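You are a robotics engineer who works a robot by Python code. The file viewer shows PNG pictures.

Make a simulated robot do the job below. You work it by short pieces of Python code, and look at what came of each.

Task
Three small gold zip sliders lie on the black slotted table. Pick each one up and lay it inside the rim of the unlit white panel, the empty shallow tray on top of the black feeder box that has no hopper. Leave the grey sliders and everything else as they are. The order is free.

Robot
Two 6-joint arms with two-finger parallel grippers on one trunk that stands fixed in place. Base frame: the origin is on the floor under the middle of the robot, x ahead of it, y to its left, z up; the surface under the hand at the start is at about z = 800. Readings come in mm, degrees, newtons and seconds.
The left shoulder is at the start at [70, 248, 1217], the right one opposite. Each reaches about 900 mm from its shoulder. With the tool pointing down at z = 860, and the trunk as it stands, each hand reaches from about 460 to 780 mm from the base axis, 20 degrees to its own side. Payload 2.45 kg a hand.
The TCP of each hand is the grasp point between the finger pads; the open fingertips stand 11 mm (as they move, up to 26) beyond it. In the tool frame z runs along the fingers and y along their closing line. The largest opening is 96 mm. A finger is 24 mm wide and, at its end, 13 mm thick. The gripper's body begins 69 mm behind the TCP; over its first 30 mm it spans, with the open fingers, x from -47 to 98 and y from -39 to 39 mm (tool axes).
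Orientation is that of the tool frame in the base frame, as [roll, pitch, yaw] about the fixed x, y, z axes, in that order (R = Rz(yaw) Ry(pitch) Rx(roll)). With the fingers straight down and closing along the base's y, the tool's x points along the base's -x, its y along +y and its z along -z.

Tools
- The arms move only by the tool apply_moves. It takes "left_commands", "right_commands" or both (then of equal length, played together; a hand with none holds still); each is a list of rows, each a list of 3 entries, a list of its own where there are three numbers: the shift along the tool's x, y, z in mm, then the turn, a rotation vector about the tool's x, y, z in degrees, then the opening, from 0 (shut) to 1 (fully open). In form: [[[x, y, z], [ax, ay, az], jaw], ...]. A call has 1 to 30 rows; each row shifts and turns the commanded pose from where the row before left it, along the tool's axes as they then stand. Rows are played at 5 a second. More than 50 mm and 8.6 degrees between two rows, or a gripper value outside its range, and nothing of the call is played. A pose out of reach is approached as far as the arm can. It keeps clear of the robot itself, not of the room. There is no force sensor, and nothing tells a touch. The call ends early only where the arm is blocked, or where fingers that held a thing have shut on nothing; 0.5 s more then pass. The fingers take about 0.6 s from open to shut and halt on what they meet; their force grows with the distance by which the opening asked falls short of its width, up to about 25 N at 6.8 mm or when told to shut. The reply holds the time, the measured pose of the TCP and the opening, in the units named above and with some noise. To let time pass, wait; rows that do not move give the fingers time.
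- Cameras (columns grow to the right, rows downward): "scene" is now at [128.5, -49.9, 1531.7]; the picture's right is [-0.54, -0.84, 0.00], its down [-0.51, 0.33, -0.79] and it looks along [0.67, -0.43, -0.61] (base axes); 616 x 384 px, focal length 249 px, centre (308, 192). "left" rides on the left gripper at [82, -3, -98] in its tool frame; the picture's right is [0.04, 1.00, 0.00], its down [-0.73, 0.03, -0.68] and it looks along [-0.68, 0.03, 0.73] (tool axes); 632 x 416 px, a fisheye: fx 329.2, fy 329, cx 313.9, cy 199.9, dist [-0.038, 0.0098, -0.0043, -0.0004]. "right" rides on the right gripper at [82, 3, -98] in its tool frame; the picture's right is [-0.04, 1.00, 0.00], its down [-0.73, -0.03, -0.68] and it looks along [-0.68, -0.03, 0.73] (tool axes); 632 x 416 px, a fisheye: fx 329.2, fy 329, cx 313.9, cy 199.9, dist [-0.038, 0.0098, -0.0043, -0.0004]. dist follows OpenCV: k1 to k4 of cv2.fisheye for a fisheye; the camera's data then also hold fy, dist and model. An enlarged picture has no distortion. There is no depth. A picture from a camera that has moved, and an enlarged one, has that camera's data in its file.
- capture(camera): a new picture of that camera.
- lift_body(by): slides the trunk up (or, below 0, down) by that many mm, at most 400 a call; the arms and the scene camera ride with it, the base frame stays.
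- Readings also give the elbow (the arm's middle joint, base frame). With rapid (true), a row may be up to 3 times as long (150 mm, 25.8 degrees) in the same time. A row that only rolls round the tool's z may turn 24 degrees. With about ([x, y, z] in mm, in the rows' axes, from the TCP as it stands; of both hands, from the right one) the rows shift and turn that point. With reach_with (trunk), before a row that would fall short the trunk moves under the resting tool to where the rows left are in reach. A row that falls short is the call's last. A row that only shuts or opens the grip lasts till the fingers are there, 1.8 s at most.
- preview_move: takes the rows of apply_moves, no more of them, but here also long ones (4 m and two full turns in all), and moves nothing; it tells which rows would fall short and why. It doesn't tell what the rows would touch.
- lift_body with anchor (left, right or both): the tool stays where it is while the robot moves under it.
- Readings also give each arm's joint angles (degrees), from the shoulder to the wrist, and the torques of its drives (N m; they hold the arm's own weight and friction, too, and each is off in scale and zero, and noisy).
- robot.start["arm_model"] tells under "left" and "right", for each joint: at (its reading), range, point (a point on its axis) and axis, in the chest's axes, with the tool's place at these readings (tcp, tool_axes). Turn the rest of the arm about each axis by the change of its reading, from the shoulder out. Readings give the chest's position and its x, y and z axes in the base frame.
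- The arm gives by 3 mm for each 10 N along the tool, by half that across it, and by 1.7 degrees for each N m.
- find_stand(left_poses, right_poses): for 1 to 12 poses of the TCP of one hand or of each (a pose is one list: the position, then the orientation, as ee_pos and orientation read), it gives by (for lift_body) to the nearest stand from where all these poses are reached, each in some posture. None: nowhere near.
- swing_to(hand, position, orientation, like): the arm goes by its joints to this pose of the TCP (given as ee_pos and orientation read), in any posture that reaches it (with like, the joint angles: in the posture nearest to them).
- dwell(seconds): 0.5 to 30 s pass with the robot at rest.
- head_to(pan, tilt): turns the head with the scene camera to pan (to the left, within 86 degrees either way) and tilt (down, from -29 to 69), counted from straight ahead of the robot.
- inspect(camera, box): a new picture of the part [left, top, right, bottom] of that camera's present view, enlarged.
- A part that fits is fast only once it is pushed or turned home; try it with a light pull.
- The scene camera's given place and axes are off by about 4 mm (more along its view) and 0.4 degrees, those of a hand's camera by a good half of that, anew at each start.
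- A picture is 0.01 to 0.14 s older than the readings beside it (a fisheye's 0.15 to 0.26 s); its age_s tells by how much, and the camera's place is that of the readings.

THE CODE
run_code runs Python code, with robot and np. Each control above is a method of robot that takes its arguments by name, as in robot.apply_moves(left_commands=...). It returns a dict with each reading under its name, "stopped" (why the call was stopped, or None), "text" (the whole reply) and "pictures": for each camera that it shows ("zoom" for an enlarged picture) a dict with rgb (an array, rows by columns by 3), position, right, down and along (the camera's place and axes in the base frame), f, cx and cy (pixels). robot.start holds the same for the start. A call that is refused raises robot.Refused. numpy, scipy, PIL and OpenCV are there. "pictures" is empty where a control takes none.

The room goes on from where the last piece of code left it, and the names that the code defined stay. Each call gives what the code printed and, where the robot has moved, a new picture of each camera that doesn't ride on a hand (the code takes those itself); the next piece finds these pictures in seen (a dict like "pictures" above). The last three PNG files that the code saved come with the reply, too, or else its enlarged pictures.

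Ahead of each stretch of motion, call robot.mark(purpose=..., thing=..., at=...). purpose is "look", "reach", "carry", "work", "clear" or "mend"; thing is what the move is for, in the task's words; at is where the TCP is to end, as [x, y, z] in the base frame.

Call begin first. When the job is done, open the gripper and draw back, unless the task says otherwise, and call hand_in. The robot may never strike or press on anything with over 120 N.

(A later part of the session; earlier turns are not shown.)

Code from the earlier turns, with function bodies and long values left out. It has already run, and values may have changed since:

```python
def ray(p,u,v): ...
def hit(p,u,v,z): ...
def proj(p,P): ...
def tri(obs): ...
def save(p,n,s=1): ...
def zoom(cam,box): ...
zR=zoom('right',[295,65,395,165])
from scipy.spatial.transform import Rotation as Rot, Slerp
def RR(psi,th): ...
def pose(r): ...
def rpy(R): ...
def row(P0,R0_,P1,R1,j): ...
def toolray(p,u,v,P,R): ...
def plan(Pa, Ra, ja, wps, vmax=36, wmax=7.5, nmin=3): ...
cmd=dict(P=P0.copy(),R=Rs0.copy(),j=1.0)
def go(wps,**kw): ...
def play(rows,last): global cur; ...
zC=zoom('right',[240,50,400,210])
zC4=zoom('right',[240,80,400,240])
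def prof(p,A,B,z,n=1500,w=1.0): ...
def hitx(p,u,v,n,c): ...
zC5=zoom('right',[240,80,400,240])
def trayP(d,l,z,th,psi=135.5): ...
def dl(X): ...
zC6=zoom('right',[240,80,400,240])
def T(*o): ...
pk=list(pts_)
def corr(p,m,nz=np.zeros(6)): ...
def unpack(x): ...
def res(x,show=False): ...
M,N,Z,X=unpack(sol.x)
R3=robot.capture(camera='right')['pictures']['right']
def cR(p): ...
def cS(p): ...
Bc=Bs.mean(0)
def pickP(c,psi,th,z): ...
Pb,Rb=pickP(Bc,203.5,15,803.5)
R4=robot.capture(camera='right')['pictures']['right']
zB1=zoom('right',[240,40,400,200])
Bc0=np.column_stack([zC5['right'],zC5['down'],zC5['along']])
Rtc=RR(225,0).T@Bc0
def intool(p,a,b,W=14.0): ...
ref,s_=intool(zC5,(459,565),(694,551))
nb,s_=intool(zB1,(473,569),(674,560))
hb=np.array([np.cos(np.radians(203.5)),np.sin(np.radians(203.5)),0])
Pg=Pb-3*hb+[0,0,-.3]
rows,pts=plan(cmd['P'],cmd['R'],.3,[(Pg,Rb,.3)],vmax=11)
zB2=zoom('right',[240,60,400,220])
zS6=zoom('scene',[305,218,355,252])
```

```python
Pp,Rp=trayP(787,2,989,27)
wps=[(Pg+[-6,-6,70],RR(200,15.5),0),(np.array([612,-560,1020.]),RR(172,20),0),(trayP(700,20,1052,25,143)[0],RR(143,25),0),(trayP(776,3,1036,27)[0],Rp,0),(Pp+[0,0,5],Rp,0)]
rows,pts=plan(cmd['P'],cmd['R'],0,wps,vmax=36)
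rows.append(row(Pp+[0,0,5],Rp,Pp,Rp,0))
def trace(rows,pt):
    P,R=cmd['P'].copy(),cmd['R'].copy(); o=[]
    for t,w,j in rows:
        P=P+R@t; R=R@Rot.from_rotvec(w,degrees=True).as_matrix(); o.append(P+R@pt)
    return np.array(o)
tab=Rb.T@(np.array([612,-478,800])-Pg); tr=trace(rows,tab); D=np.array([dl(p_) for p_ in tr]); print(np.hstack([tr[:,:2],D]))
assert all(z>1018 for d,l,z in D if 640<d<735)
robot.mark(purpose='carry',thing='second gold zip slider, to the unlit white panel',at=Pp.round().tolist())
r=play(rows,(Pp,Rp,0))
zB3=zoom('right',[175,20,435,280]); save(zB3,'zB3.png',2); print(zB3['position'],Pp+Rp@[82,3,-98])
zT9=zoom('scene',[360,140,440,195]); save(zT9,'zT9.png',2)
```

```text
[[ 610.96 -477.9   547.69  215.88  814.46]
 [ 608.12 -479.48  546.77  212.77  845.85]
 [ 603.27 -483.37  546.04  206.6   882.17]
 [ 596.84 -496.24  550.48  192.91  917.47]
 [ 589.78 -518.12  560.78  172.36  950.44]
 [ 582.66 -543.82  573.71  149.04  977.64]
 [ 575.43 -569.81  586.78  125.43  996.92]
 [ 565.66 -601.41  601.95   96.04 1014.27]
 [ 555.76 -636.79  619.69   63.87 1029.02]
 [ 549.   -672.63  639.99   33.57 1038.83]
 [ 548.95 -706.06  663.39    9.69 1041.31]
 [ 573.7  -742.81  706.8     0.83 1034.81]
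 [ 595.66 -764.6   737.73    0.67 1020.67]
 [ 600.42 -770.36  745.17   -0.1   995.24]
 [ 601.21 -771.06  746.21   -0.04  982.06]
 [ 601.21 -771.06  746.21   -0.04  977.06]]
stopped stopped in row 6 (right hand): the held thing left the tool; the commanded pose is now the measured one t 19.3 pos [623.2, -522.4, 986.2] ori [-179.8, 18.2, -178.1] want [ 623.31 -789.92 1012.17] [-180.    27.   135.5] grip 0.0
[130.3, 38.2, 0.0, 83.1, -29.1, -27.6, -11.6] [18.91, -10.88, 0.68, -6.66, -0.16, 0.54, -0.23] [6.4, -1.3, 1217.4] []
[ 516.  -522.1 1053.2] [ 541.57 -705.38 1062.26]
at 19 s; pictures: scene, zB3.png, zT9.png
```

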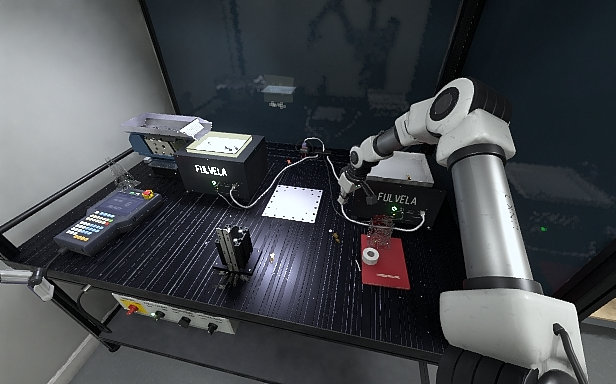

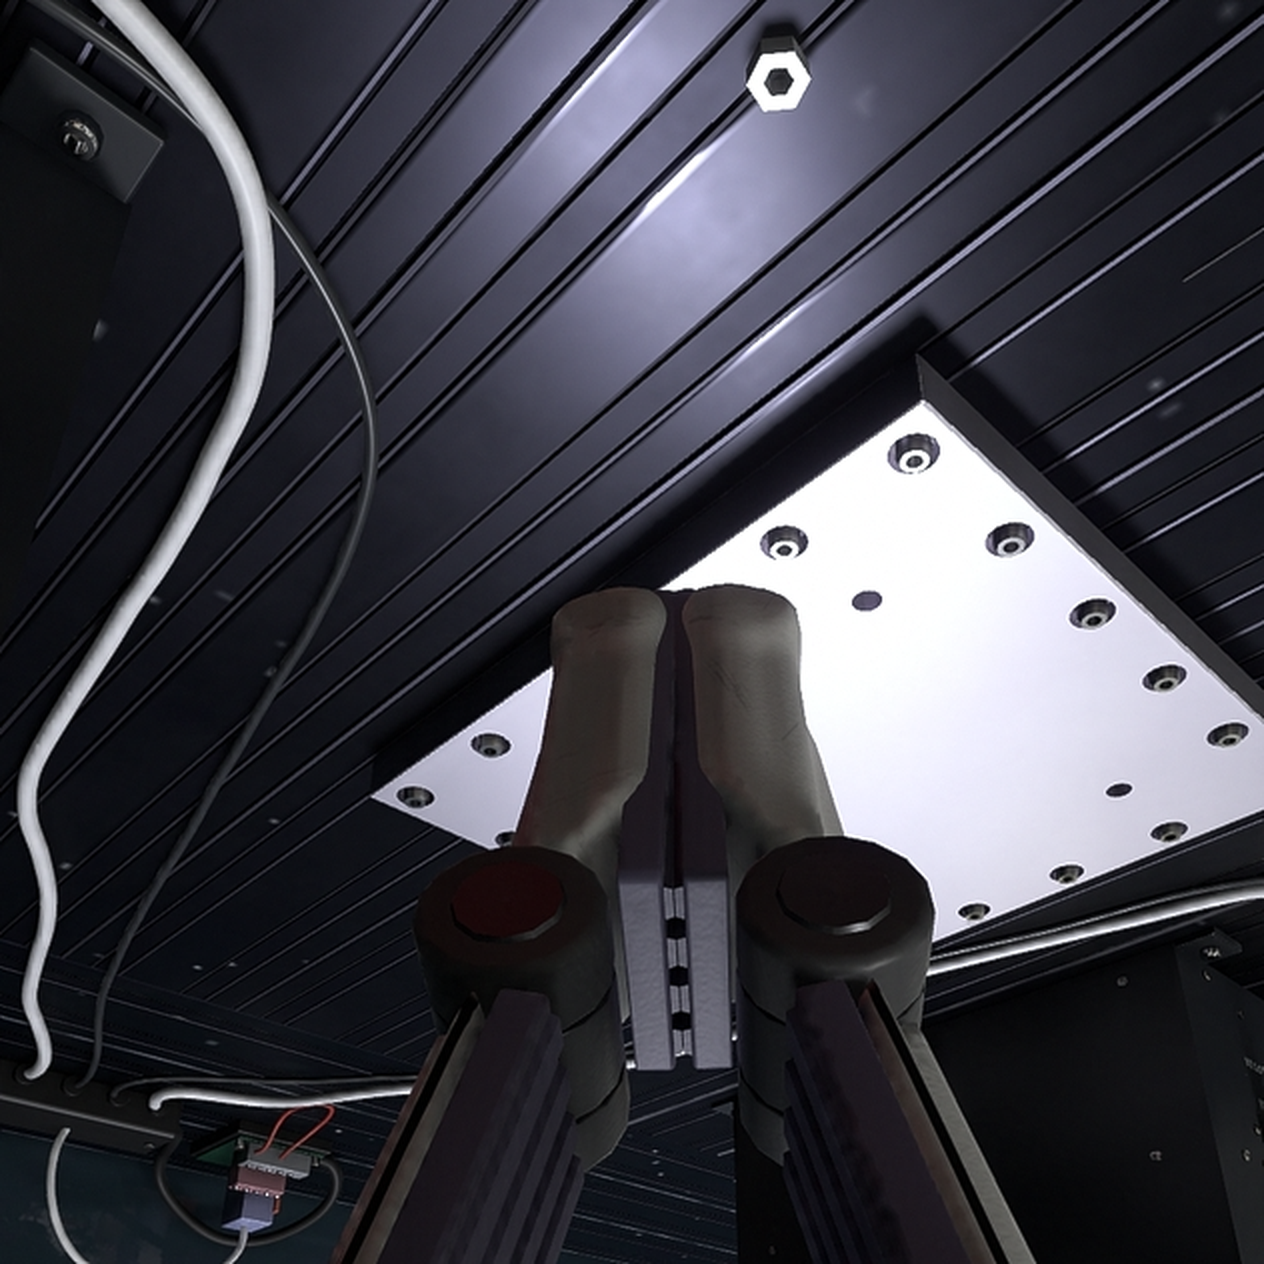

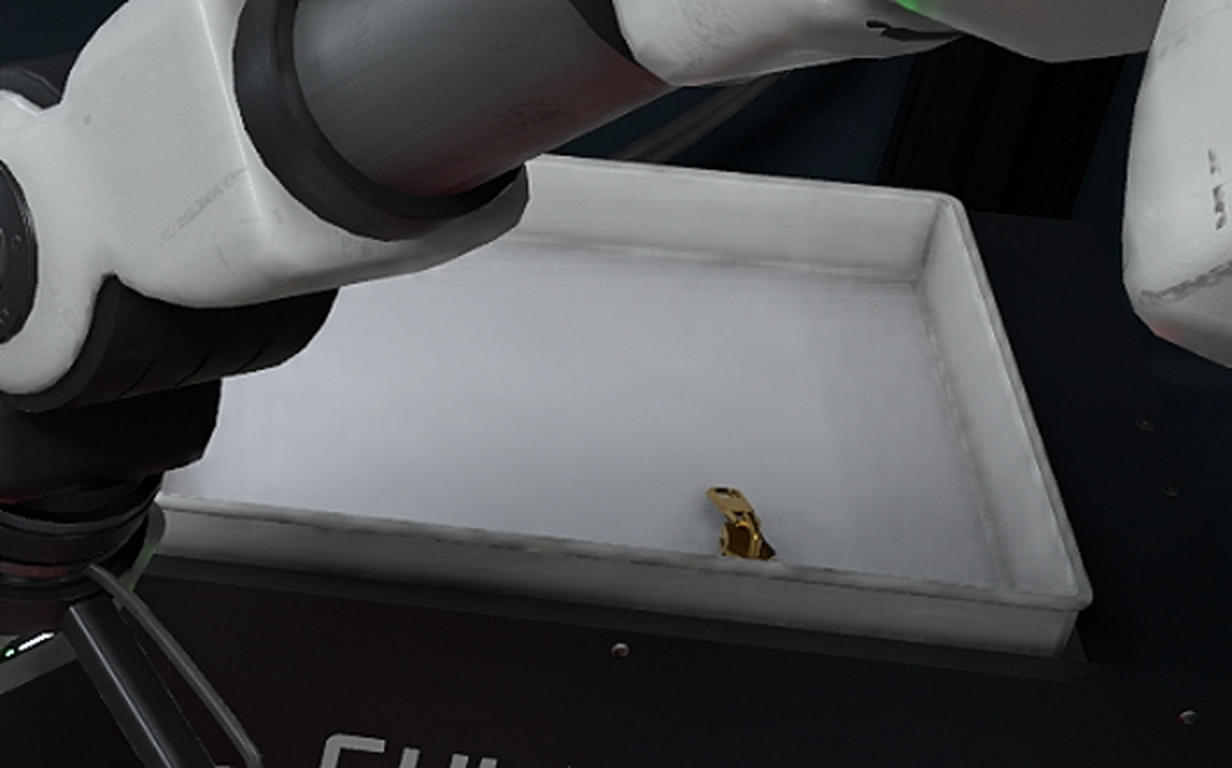

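```python
cmd['P'],cmd['R']=pose(cur); cmd['j']=0
zS7=zoom('scene',[312,220,362,254]); save(zS7,'zS7.png',2)
R5=robot.capture(camera='right')['pictures']['right']; save(R5,'R5.png',2)
print(intool(zB2,(455,678),(686,668),13.5),intool(zC5,(459,565),(694,551),13.5),intool(zC6,(460,556),(694,540),13.5))
```

```text
(array([ 4.78, -0.34, 22.62]), np.float64(140.5233875500426)) (array([ 2.46, -0.09, 20.88]), np.float64(140.31564441862062)) (array([ 2.57, -0.06, 21.75]), np.float64(140.9668459766655))
at 19 s; pictures: zS7.png, R5.png
```

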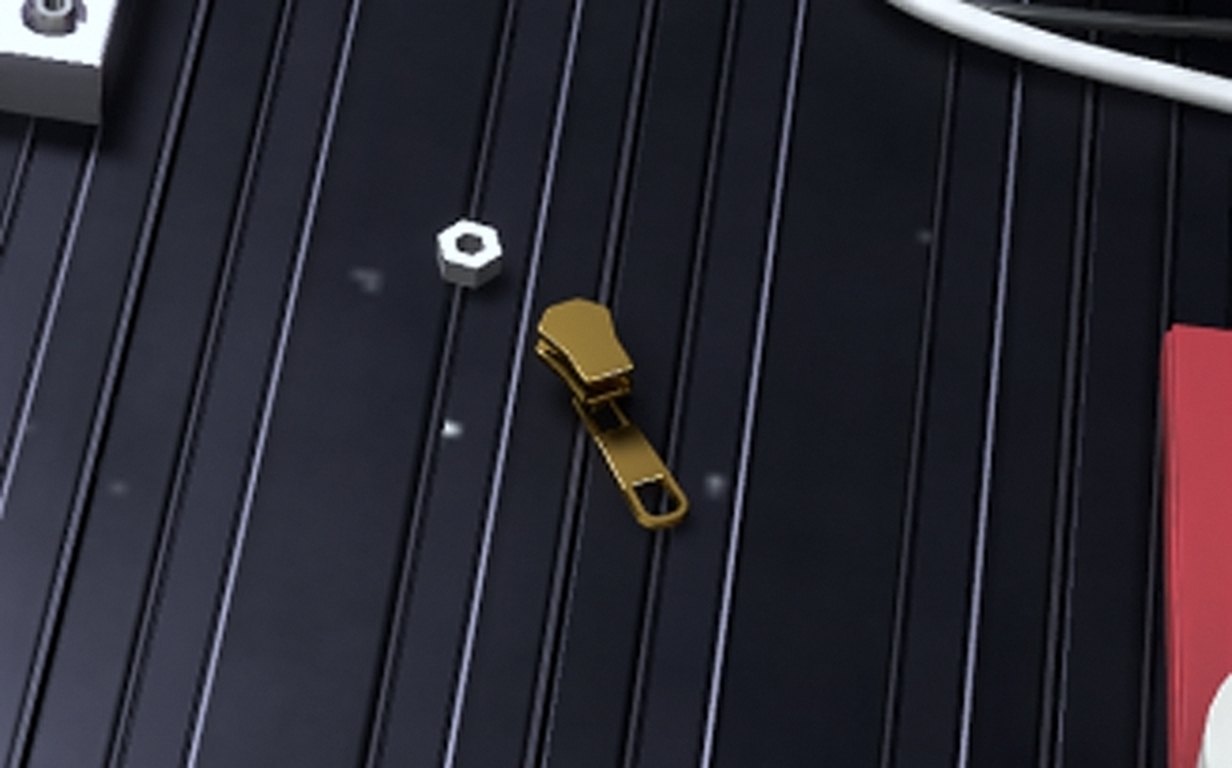

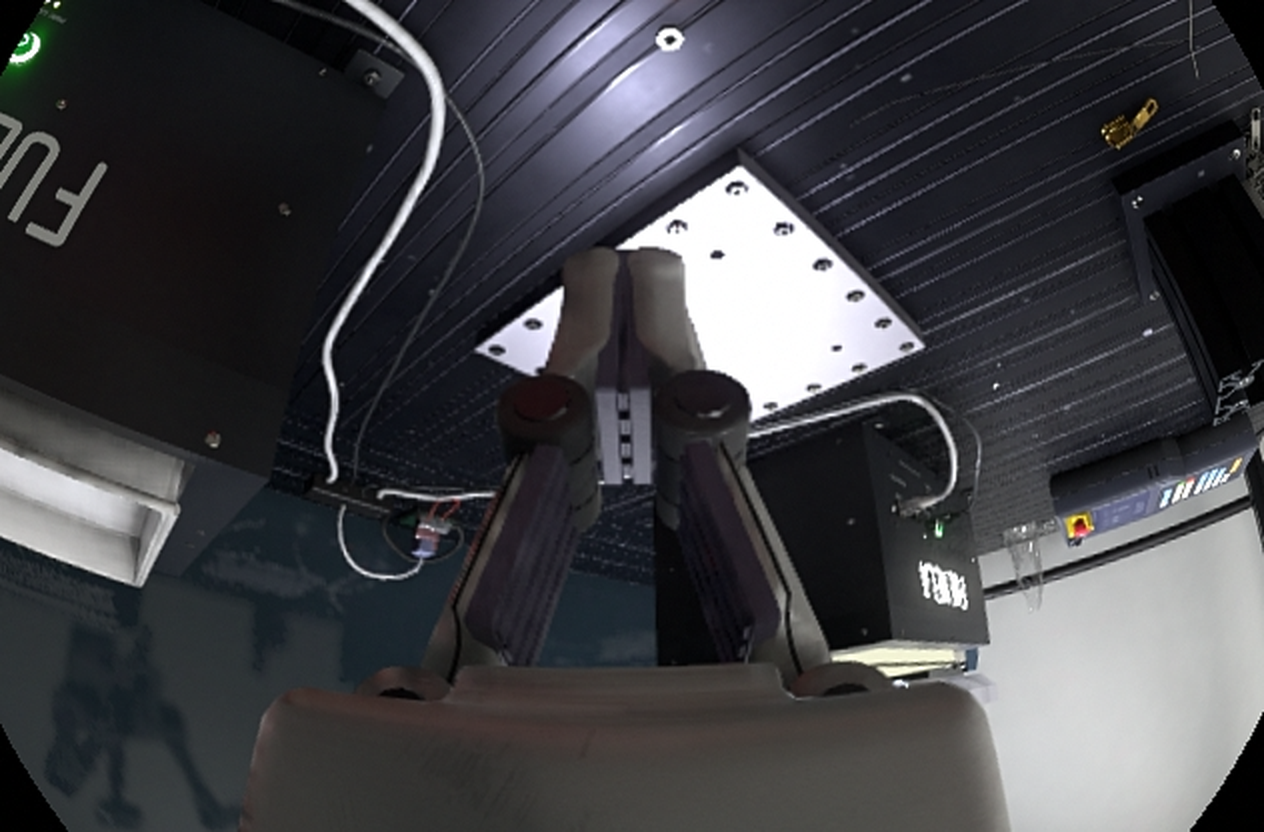

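```python
print('nut',hit(cS(zS7),469/2,244/2,804.5),X[pk.index('nut')])
Bs=np.array([hit(cS(zS7),u/2,v/2,811) for u,v in [(538,328),(609,309)]]); Bt=hit(cS(zS7),668/2,524/2,801); Bc=Bs.mean(0)
psi=np.degrees(np.arctan2(*(Bt-Bc)[1::-1]))%360; print(Bs,Bc,Bt,psi)
def pickP(c,psi,th,z,off=0):
    R=RR(psi,th); hh=np.array([np.cos(np.radians(psi)),np.sin(np.radians(psi)),0])
    return np.array([c[0],c[1],z])+off*hh-26*R[:,2],R
Pb,Rb=pickP(Bc,psi,7,802,2)
robot.mark(purpose='mend',thing='second gold zip slider, which slipped: pick it up again',at=Pb.round().tolist())
r=go([(Pb+[0,0,80],RR(psi+2,9),.3),(Pb+[0,0,30],Rb,.3)],vmax=34)
R6=robot.capture(camera='right')['pictures']['right']; save(R6,'R6.png',2); print(R6['position'],cmd['P']+Rb@[82,3,-98])
zB4=zoom('right',[240,30,400,190]); save(zB4,'zB4.png',2)
```

```text
nut [ 656.56 -502.85  804.5 ] [ 656.66 -502.89  804.47]
[[ 629.8  -496.69  811.  ]
 [ 626.6  -509.64  811.  ]] [ 628.2  -503.16  811.  ] [ 590.   -493.99  801.  ] 166.49812673201498
stopped None t 20.7 pos [623.0, -501.4, 859.5] ori [179.9, 7.0, 166.2] want [ 623.17 -501.96  857.81] [180.    7.  166.5] grip 28.1
[109.3, 29.0, 0.0, 70.5, -14.7, -30.3, -2.2] [20.81, -5.29, 0.73, -6.73, -0.1, 0.01, -0.3] [5.9, -1.3, 1217.4] []
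[ 531.2 -476.3  946.2] [ 533.12 -477.25  945.08]
at 21 s; pictures: scene, R6.png, zB4.png
```

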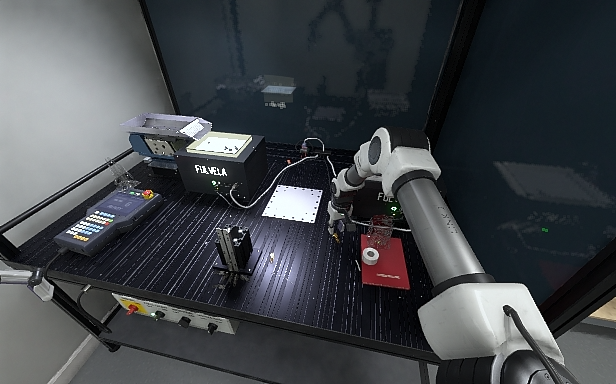

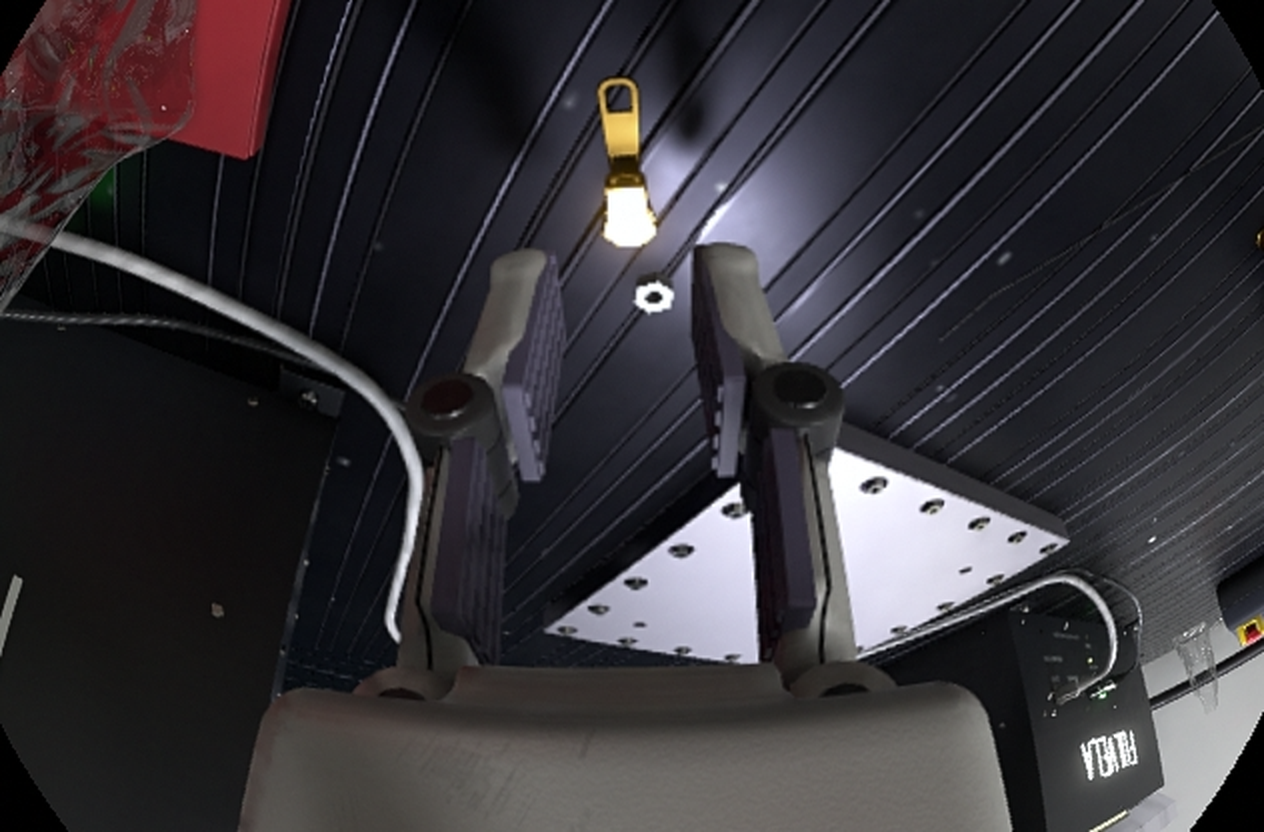

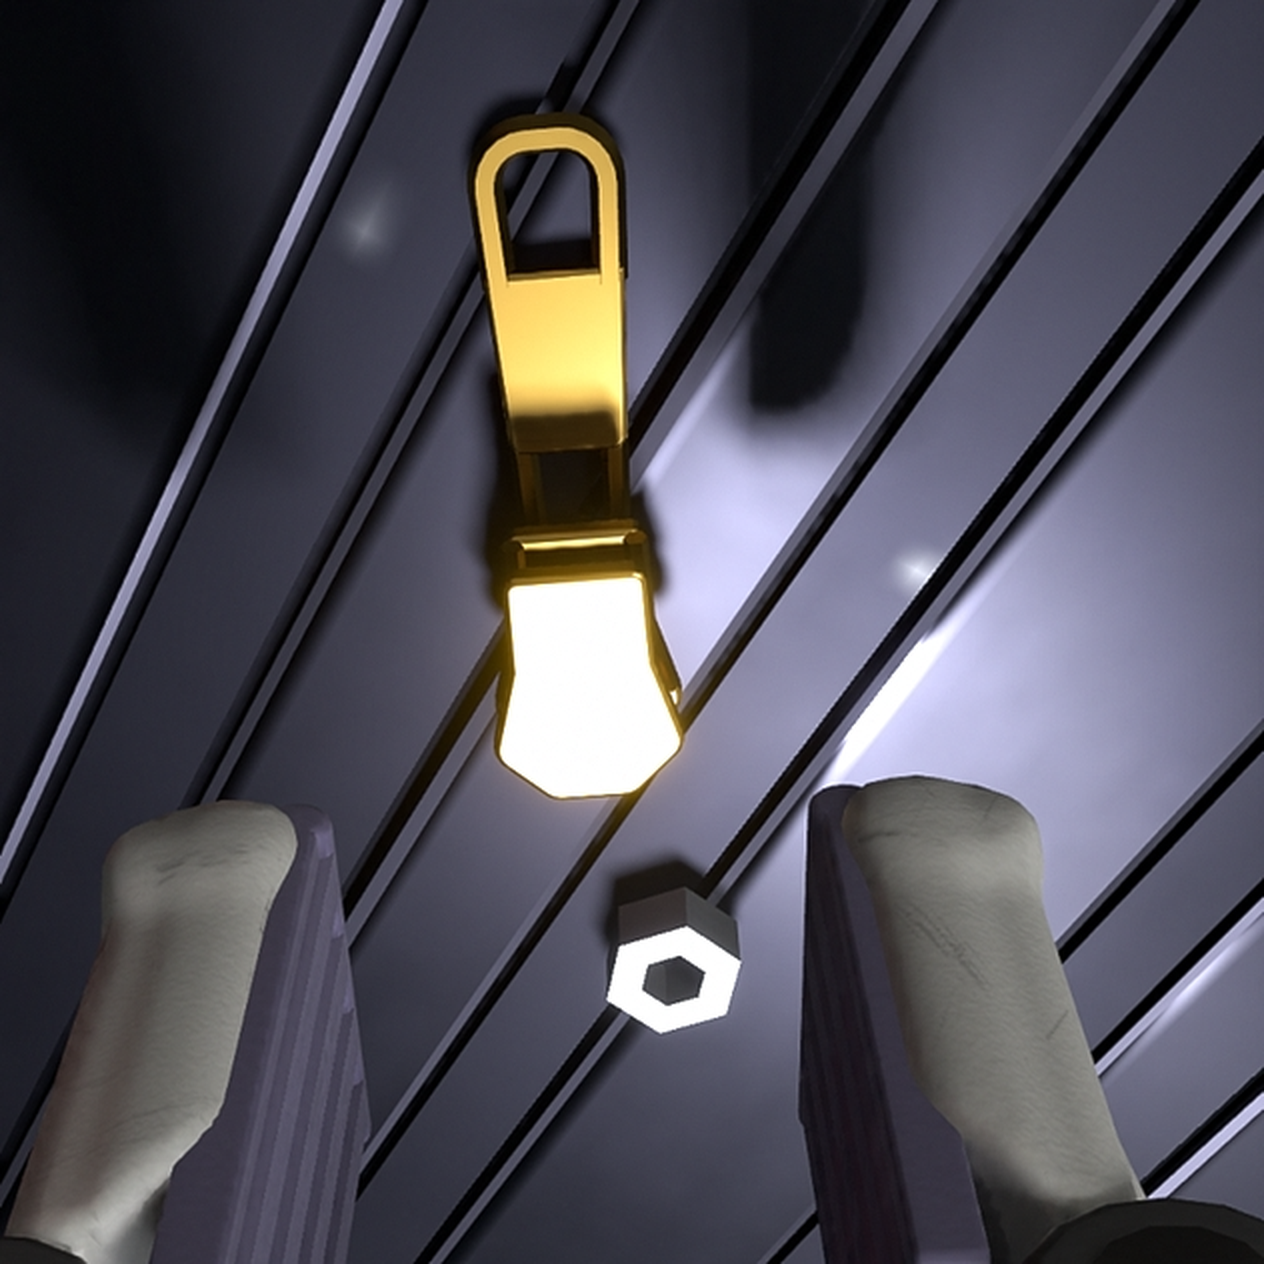

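```python
q=corr(zB4,M[1])
for n,a,b in [('shL',(497,755),(609,309)),('shR',(683,738),(538,328)),('rearL',(508,586),(634,370)),('rearR',(642,579),(586,380)),('nut',(674,980),(469,244)),('spot',(365,230),(715,485)),('spot2',(920,571),(451,429))]:
    print(n,tri([(q,a[0]/2,a[1]/2),(cS(zS7),b[0]/2,b[1]/2)]))
nb,s_=intool(zB4,(495,755),(685,738),13.5); print(nb,cmd['P']+Rb@nb)
print('tips end',Pb+26*Rb[:,2])
a=hit(q,365/2,115,799);b=hit(q,460,571/2,799); a2=hit(cS(zS7),715/2,485/2,799);b2=hit(cS(zS7),451/2,429/2,799); print(a,a2,b,b2,np.linalg.norm(a-b),np.linalg.norm(a2-b2))
```

```text
shL (array([ 622.17, -506.63,  814.97]), [1.4064331997659336, 1.4064331997657455])
shR (array([ 625.58, -494.22,  813.95]), [1.7967710715583654, 1.7967710715584353])
rearL (array([ 609.63, -501.91,  814.82]), [0.9632891212225234, 0.9632891212229006])
rearR (array([ 611.82, -493.5 ,  814.97]), [1.2682032448264686, 1.2682032448266496])
nut (array([ 655.1 , -502.34,  803.63]), [1.7413715138897967, 1.7413715138898918])
spot (array([ 590.47, -505.22,  802.69]), [0.7710733273892179, 0.7710733273892149])
spot2 (array([ 625.38, -476.28,  800.41]), [1.316972739665459, 1.3169727396657098])
[ 1.91  0.84 48.88] [ 627.32 -502.09  809.06]
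tips end [ 626.26 -502.7   802.  ]
[ 591.19 -506.29  799.  ] [ 593.57 -507.31  799.  ] [ 624.71 -476.38  799.  ] [ 627.92 -477.43  799.  ] 44.920302047665594 45.53006960460103
at 21 s; pictures: none, as the robot has not moved
```

```python
Pg=Pb+0.8*Rb[:,1]+[0,0,-1]
robot.mark(purpose='mend',thing='second gold zip slider, which slipped: pick it up again',at=Pg.round().tolist())
rows,pts=plan(cmd['P'],cmd['R'],.3,[(Pg,Rb,.25)],vmax=12)
r=play(rows+[[[0,0,0],[0,0,0],0.]],(Pg,Rb,0.))
zB5=zoom('right',[240,60,400,220]); save(zB5,'zB5.png',2); print(zB5['position'],cmd['P']+Rb@[82,3,-98])
zS8=zoom('scene',[312,220,362,254]); save(zS8,'zS8.png',2)
```

```text
stopped None t 22.4 pos [623.0, -500.6, 828.3] ori [179.9, 7.0, 166.3] want [ 623.36 -501.18  826.81] [180.    7.  166.5] grip 14.2
[104.5, 28.1, 0.0, 67.4, -10.2, -28.8, -5.5] [21.27, -3.95, 0.73, -6.77, -0.26, 0.1, -0.24] [6.0, -1.4, 1217.4] []
[ 533.2 -476.5  915.2] [ 533.31 -476.47  914.08]
at 22 s; pictures: scene, zB5.png, zS8.png
```

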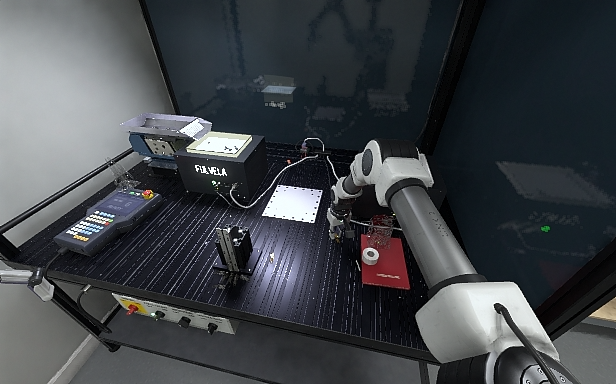

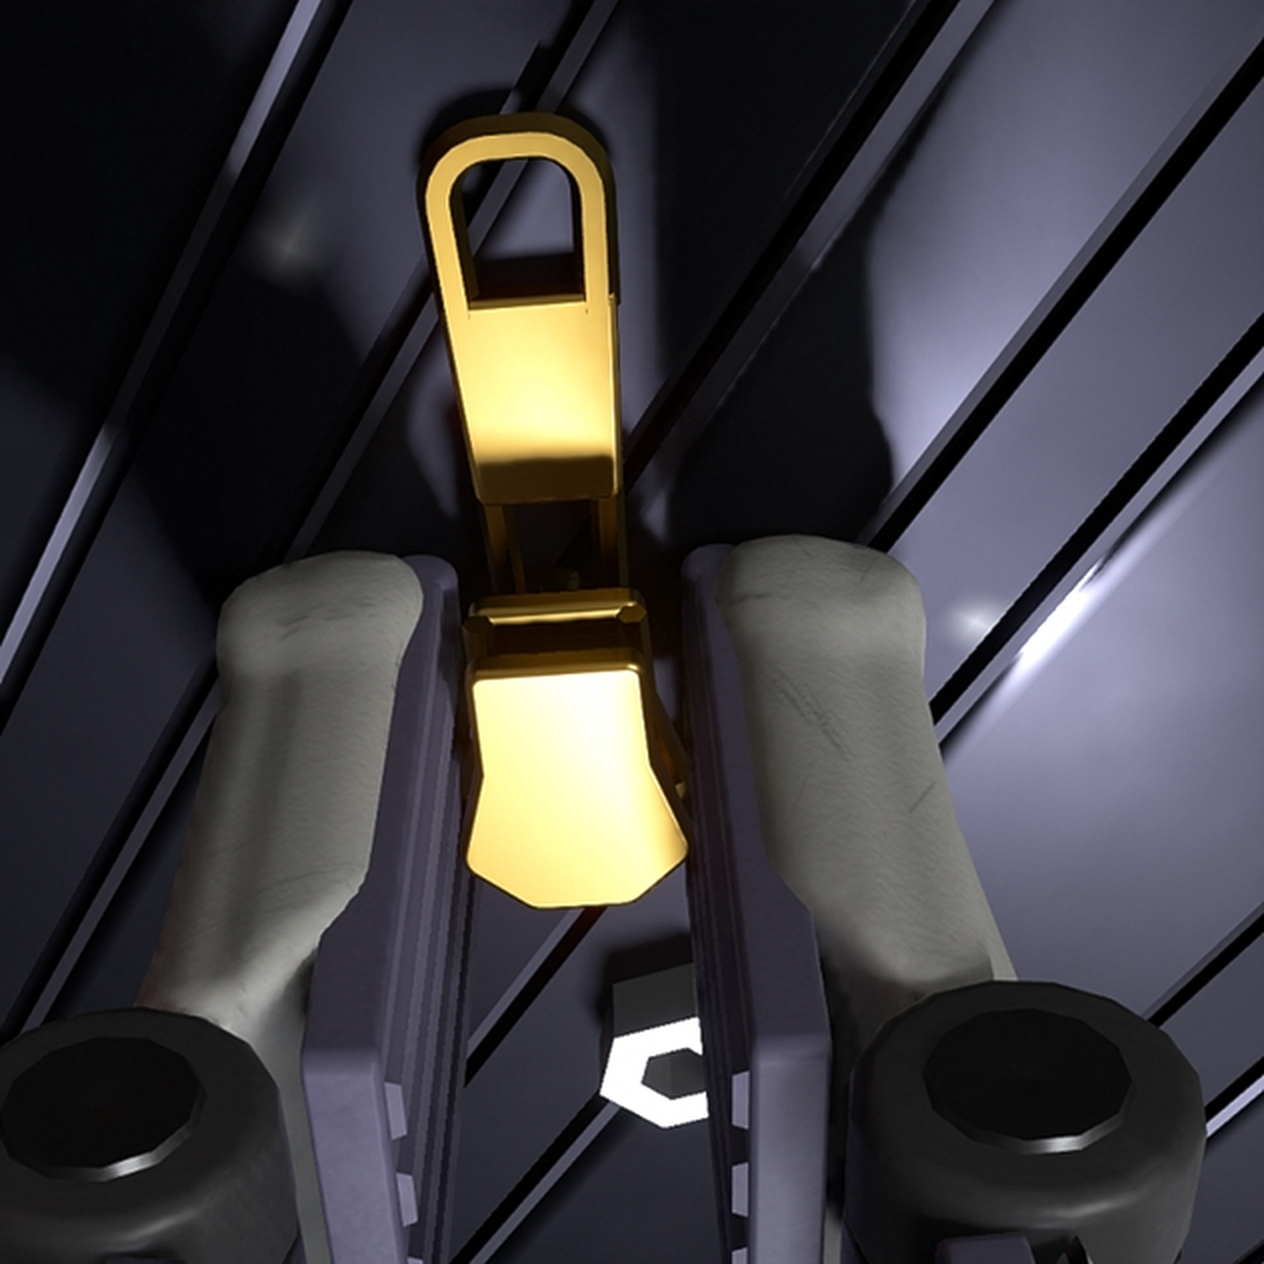

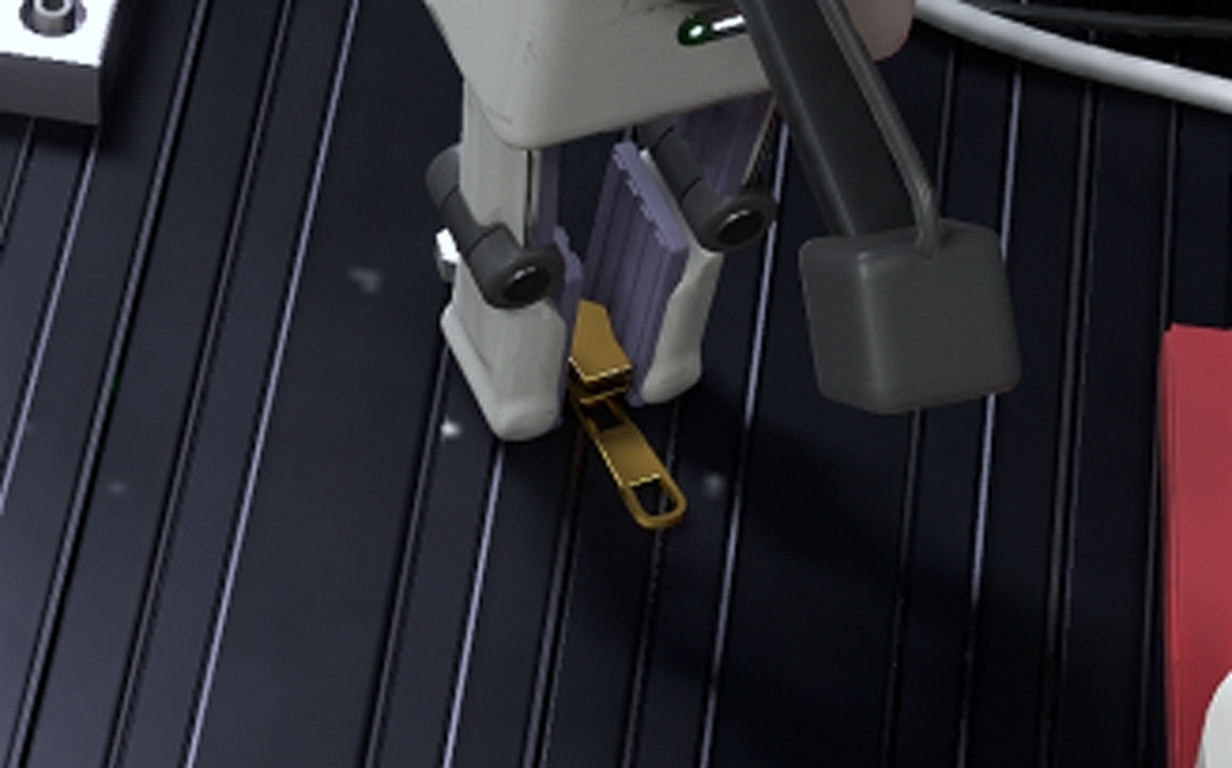

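```python
cmd['P']=cmd['P']+[0,0,1.2]; Pg=cmd['P'].copy()
tab=Rb.T@(np.array([590,-494,800])-Pg)
Pp,Rp=trayP(781,2,1003,26)
wps=[(Pg+[-5,-4,70],RR(164,9),0),(np.array([605,-580,1020.]),RR(152,18),0),(trayP(700,20,1055,24,139)[0],RR(139,24),0),(trayP(772,3,1042,26)[0],Rp,0),(Pp,Rp,0)]
rows,pts=plan(cmd['P'],cmd['R'],0,wps,vmax=30)
tr=trace(rows,tab); D=np.array([dl(p_) for p_ in tr]); print(np.hstack([tr[:,:2],D]))
assert all(z>1018 for d,l,z in D if 650<d<732)
robot.mark(purpose='carry',thing='second gold zip slider, to the unlit white panel',at=(Pp-[0,0,12]).round().tolist())
r=play(rows,(Pp,Rp,0))
zB6=zoom('right',[175,20,435,280]); save(zB6,'zB6.png',2); print(zB6['position'],Pp+Rp@[82,3,-98])
zT9=zoom('scene',[360,140,440,195]); save(zT9,'zT9.png',2)
```

```text
[[ 589.51 -493.94  543.63  189.42  810.66]
 [ 588.34 -494.52  543.21  188.18  834.19]
 [ 586.69 -496.34  543.3   185.73  862.89]
 [ 585.46 -500.81  545.56  181.68  890.19]
 [ 584.4  -512.19  552.78  172.81  917.86]
 [ 583.21 -528.56  563.4   160.31  944.27]
 [ 581.73 -547.65  575.73  145.65  967.53]
 [ 579.8  -567.22  588.08  130.34  985.78]
 [ 575.47 -588.93  600.2   111.82 1001.39]
 [ 568.94 -614.95  613.79   88.68 1016.48]
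 [ 562.12 -643.32  628.81   63.67 1029.37]
 [ 556.92 -672.08  645.25   39.51 1038.43]
 [ 555.23 -699.25  663.09   18.95 1042.01]
 [ 566.31 -727.82  691.02    6.34 1039.75]
 [ 588.34 -754.61  725.51    2.67 1033.21]
 [ 599.07 -766.54  741.52    1.68 1020.28]
 [ 601.89 -769.97  745.93    1.21  998.91]
 [ 602.25 -770.35  746.46    1.19  988.78]]
stopped None t 26.5 pos [618.3, -786.9, 1029.5] ori [179.7, 26.2, 135.3] want [ 619.32 -785.99 1026.37] [-180.    26.   135.5] grip 14.2
[112.7, 47.1, 0.0, 35.2, -20.2, -45.3, 7.0] [14.67, -8.49, 0.89, -6.91, -0.29, -0.24, -0.25] [3.8, -1.0, 1216.1] []
[ 537.5 -703.2 1081.1] [ 538.21 -702.09 1078.5 ]
at 27 s; pictures: scene, zB6.png, zT9.png
```

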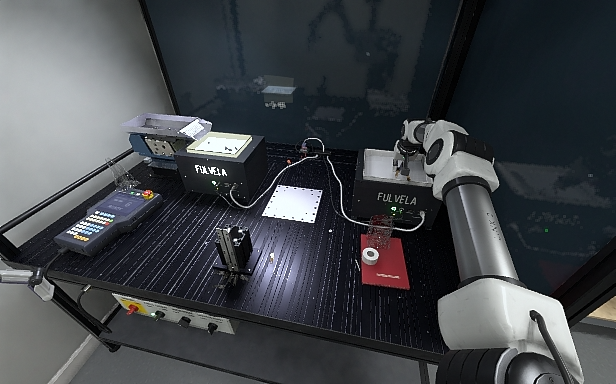

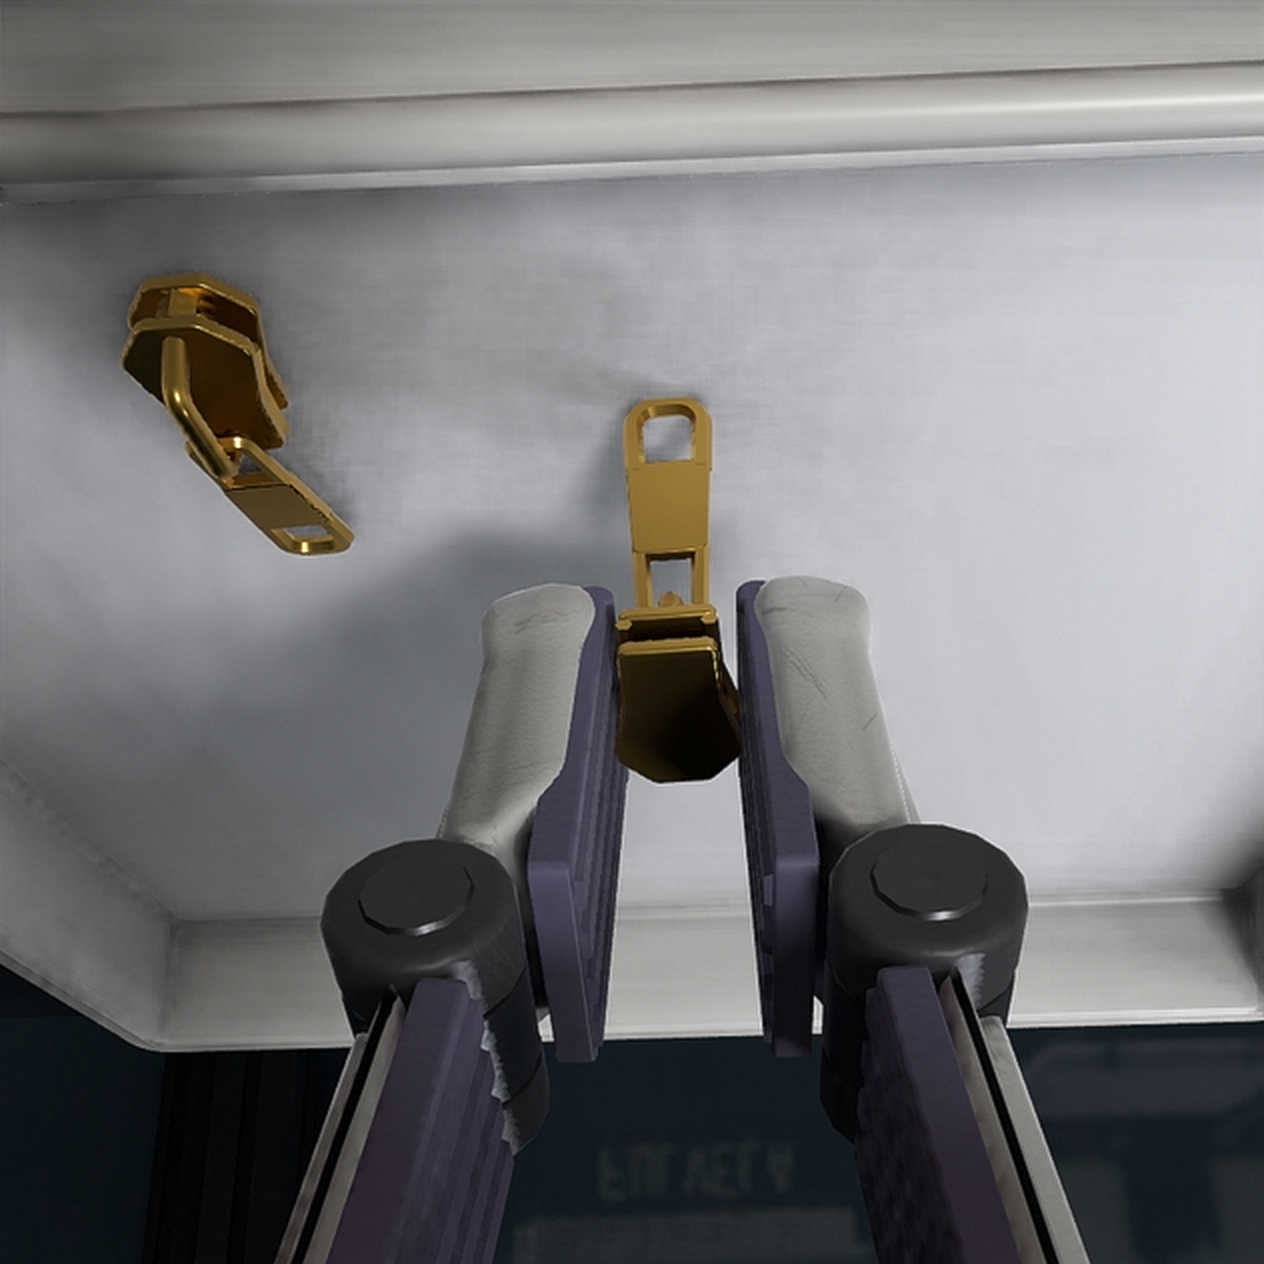

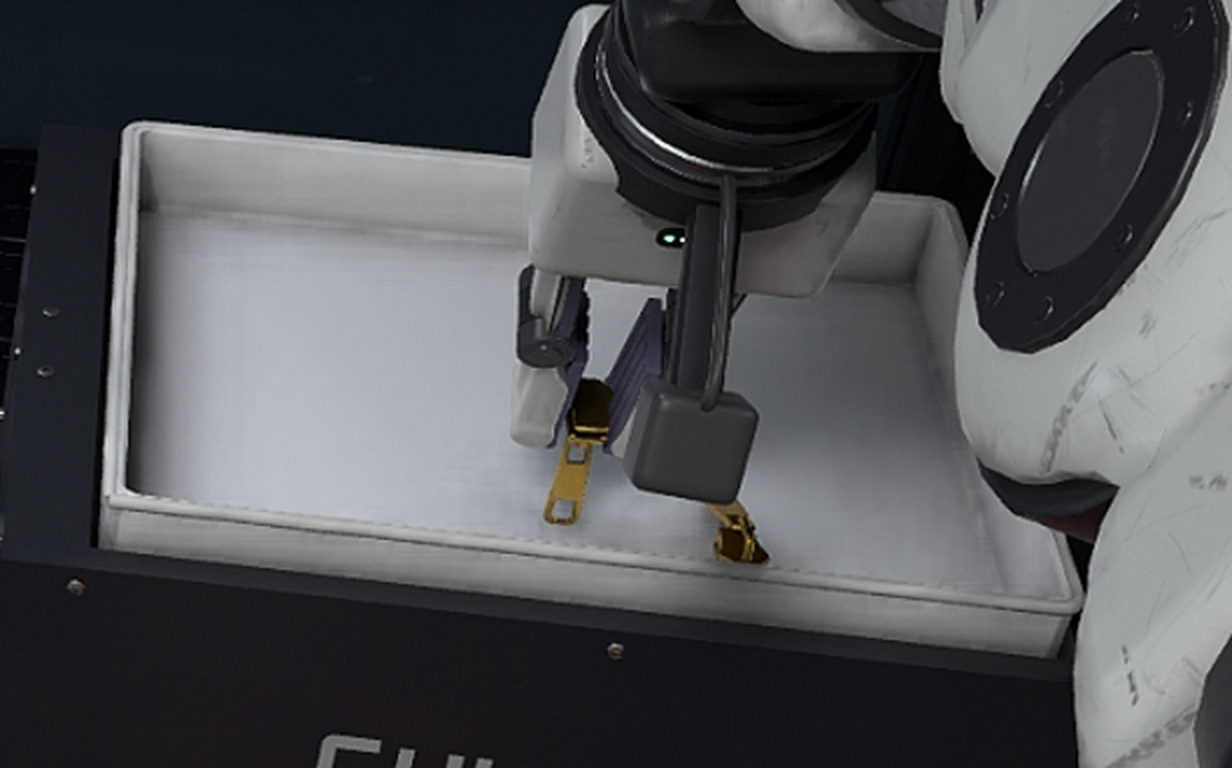

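```python
q=corr(zB6,M[1])
print('tip',dl(hit(q,667/2,399/2,978.5)),dl(hit(cS(zT9),562/2,523/2,978.5)))
print('tip in tool',intool(zB6,(625,467),(712,463),9.3),'ref',intool(zB5,(440,305),(620,297),9.3))
for p_,a,b,W,PP,RRm in [(zB5,(440,305),(620,297),9.3,Pg,Rb),(zB5,(474,500),(622,494),8.4,Pg,Rb),(zB6,(625,467),(712,463),9.3,Pp+[0,0,3],Rp),(zB6,(631,551),(710,548),8.4,Pp+[0,0,3],Rp)]:
    t,s_=intool(p_,a,b,W); print(t,PP+RRm@t,dl(PP+RRm@t))
print('C',T((q,176,277),(cS(zT9),742,562)),T((q,318,553),(corr(R3,M[1]),628,221)),dl(hit(q,176/2,277/2,978.5)))
zB7=zoom('right',[270,70,360,160]); save(zB7,'zB7.png',2)
```

```text
tip [770.25   0.6  978.5 ] [767.77   0.7  978.5 ]
tip in tool (array([17.95, -0.54, 38.56]), np.float64(148.24216422029863)) ref (array([27.61, -1.43, 21.87]), np.float64(129.1044207852477))
[27.61 -1.43 21.87] [ 598.98 -496.8   802.93] [552.39 194.01 802.93]
[14.29 -1.21 25.99] [ 612.37 -499.78  800.47] [564.03 201.27 800.47]
[17.95 -0.54 38.56] [ 619.49 -786.92  986.84] [770.37   1.46 986.84]
[11.65 -0.59 31.8 ] [ 621.38 -788.85  995.67] [773.07   1.41 995.67]
C (array([742.98, -42.12, 987.63]), array([0.8, 0.8])) (array([796.95, -44.95, 978.34]), array([1.2, 1.2])) [750.99 -45.62 978.5 ]
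at 27 s; pictures: zB7.png
```

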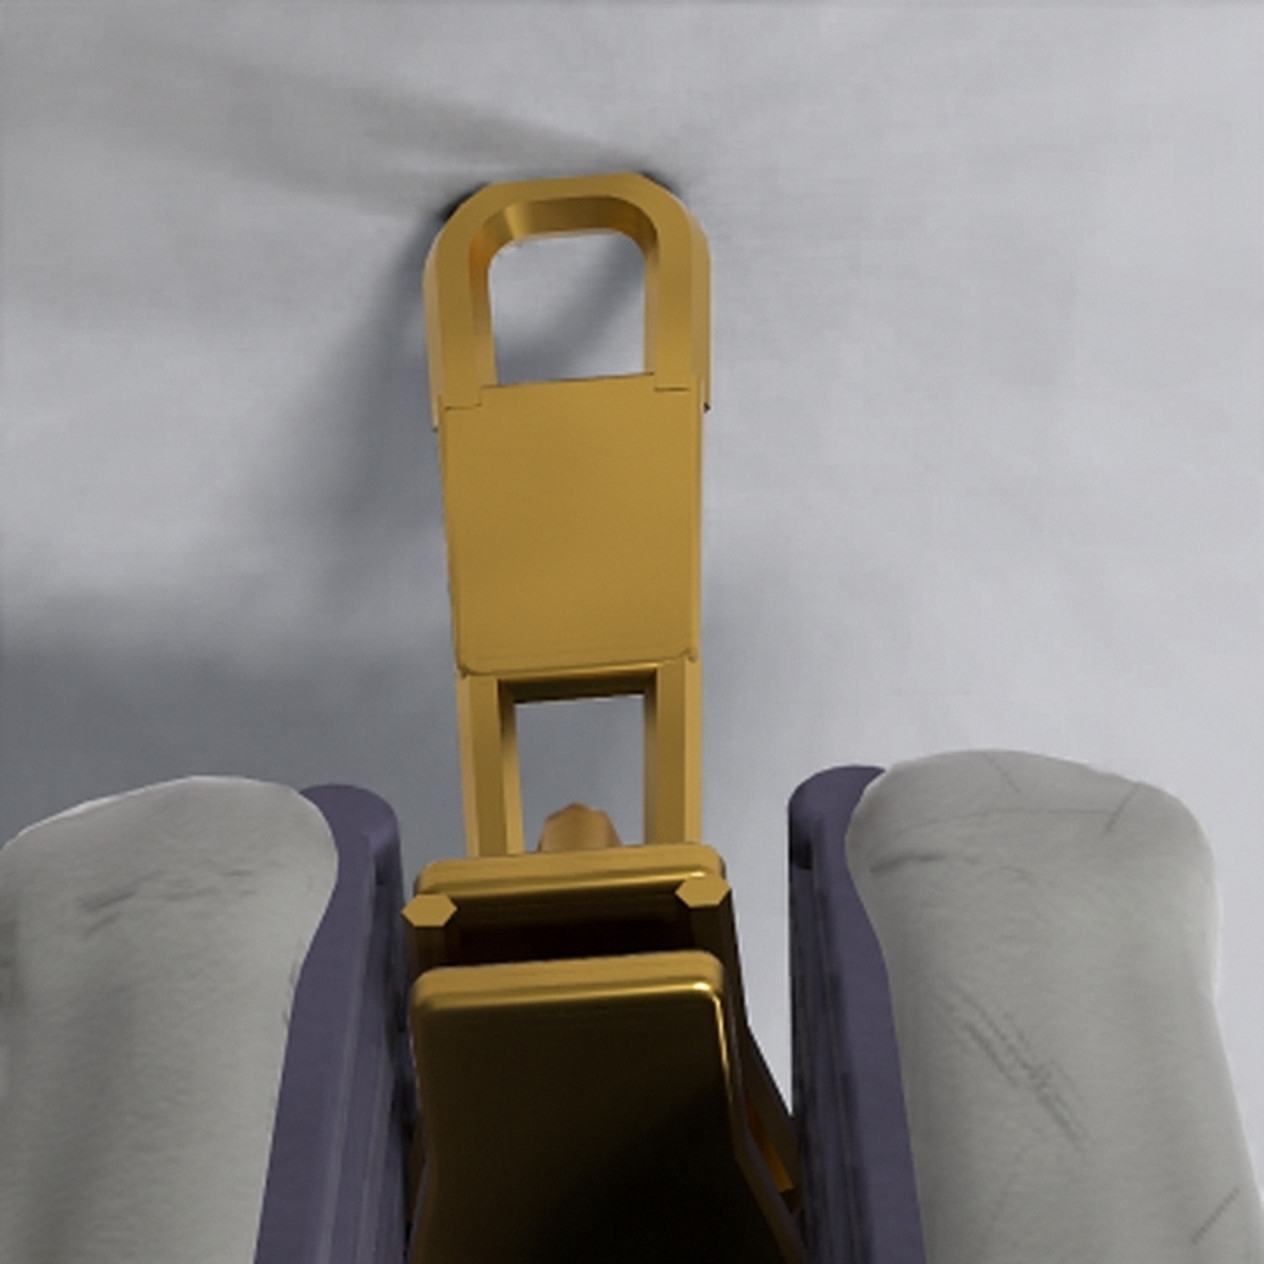

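```python
def chain(ws):
    rows=[];P,R=cmd['P'],cmd['R']
    for P1_,R1_,j in ws: rows.append(row(P,R,P1_,R1_,j));P,R=P1_,R1_
    return rows
ws=[(*trayP(d,2,z,th),0) for d,z,th in [(787,1004,27.3),(793,999,28.7),(797,992.5,29.8),(798,986,30)]]
robot.mark(purpose='carry',thing='second gold zip slider, to the unlit white panel',at=ws[-1][0].round().tolist())
r=play(chain(ws),ws[-1])
zB8=zoom('right',[175,20,435,280]); save(zB8,'zB8.png',2); print(zB8['position'],cmd['P']+cmd['R']@[82,3,-98])
zT10=zoom('scene',[360,140,440,195]); save(zT10,'zT10.png',2)
```

```text
stopped None t 29.1 pos [627.2, -795.9, 1009.2] ori [-179.9, 30.1, 135.6] want [ 630.3  -796.79 1008.52] [180.   30.  135.5] grip 14.2
[109.5, 46.8, 0.0, 35.0, -19.0, -39.0, 7.3] [17.82, -9.1, 0.66, -9.81, -0.2, 0.71, -0.34] [4.6, -2.2, 1217.1] []
[ 544.9 -709.6 1052.8] [ 546.81 -710.53 1052.39]
at 29 s; pictures: scene, zB8.png, zT10.png
```

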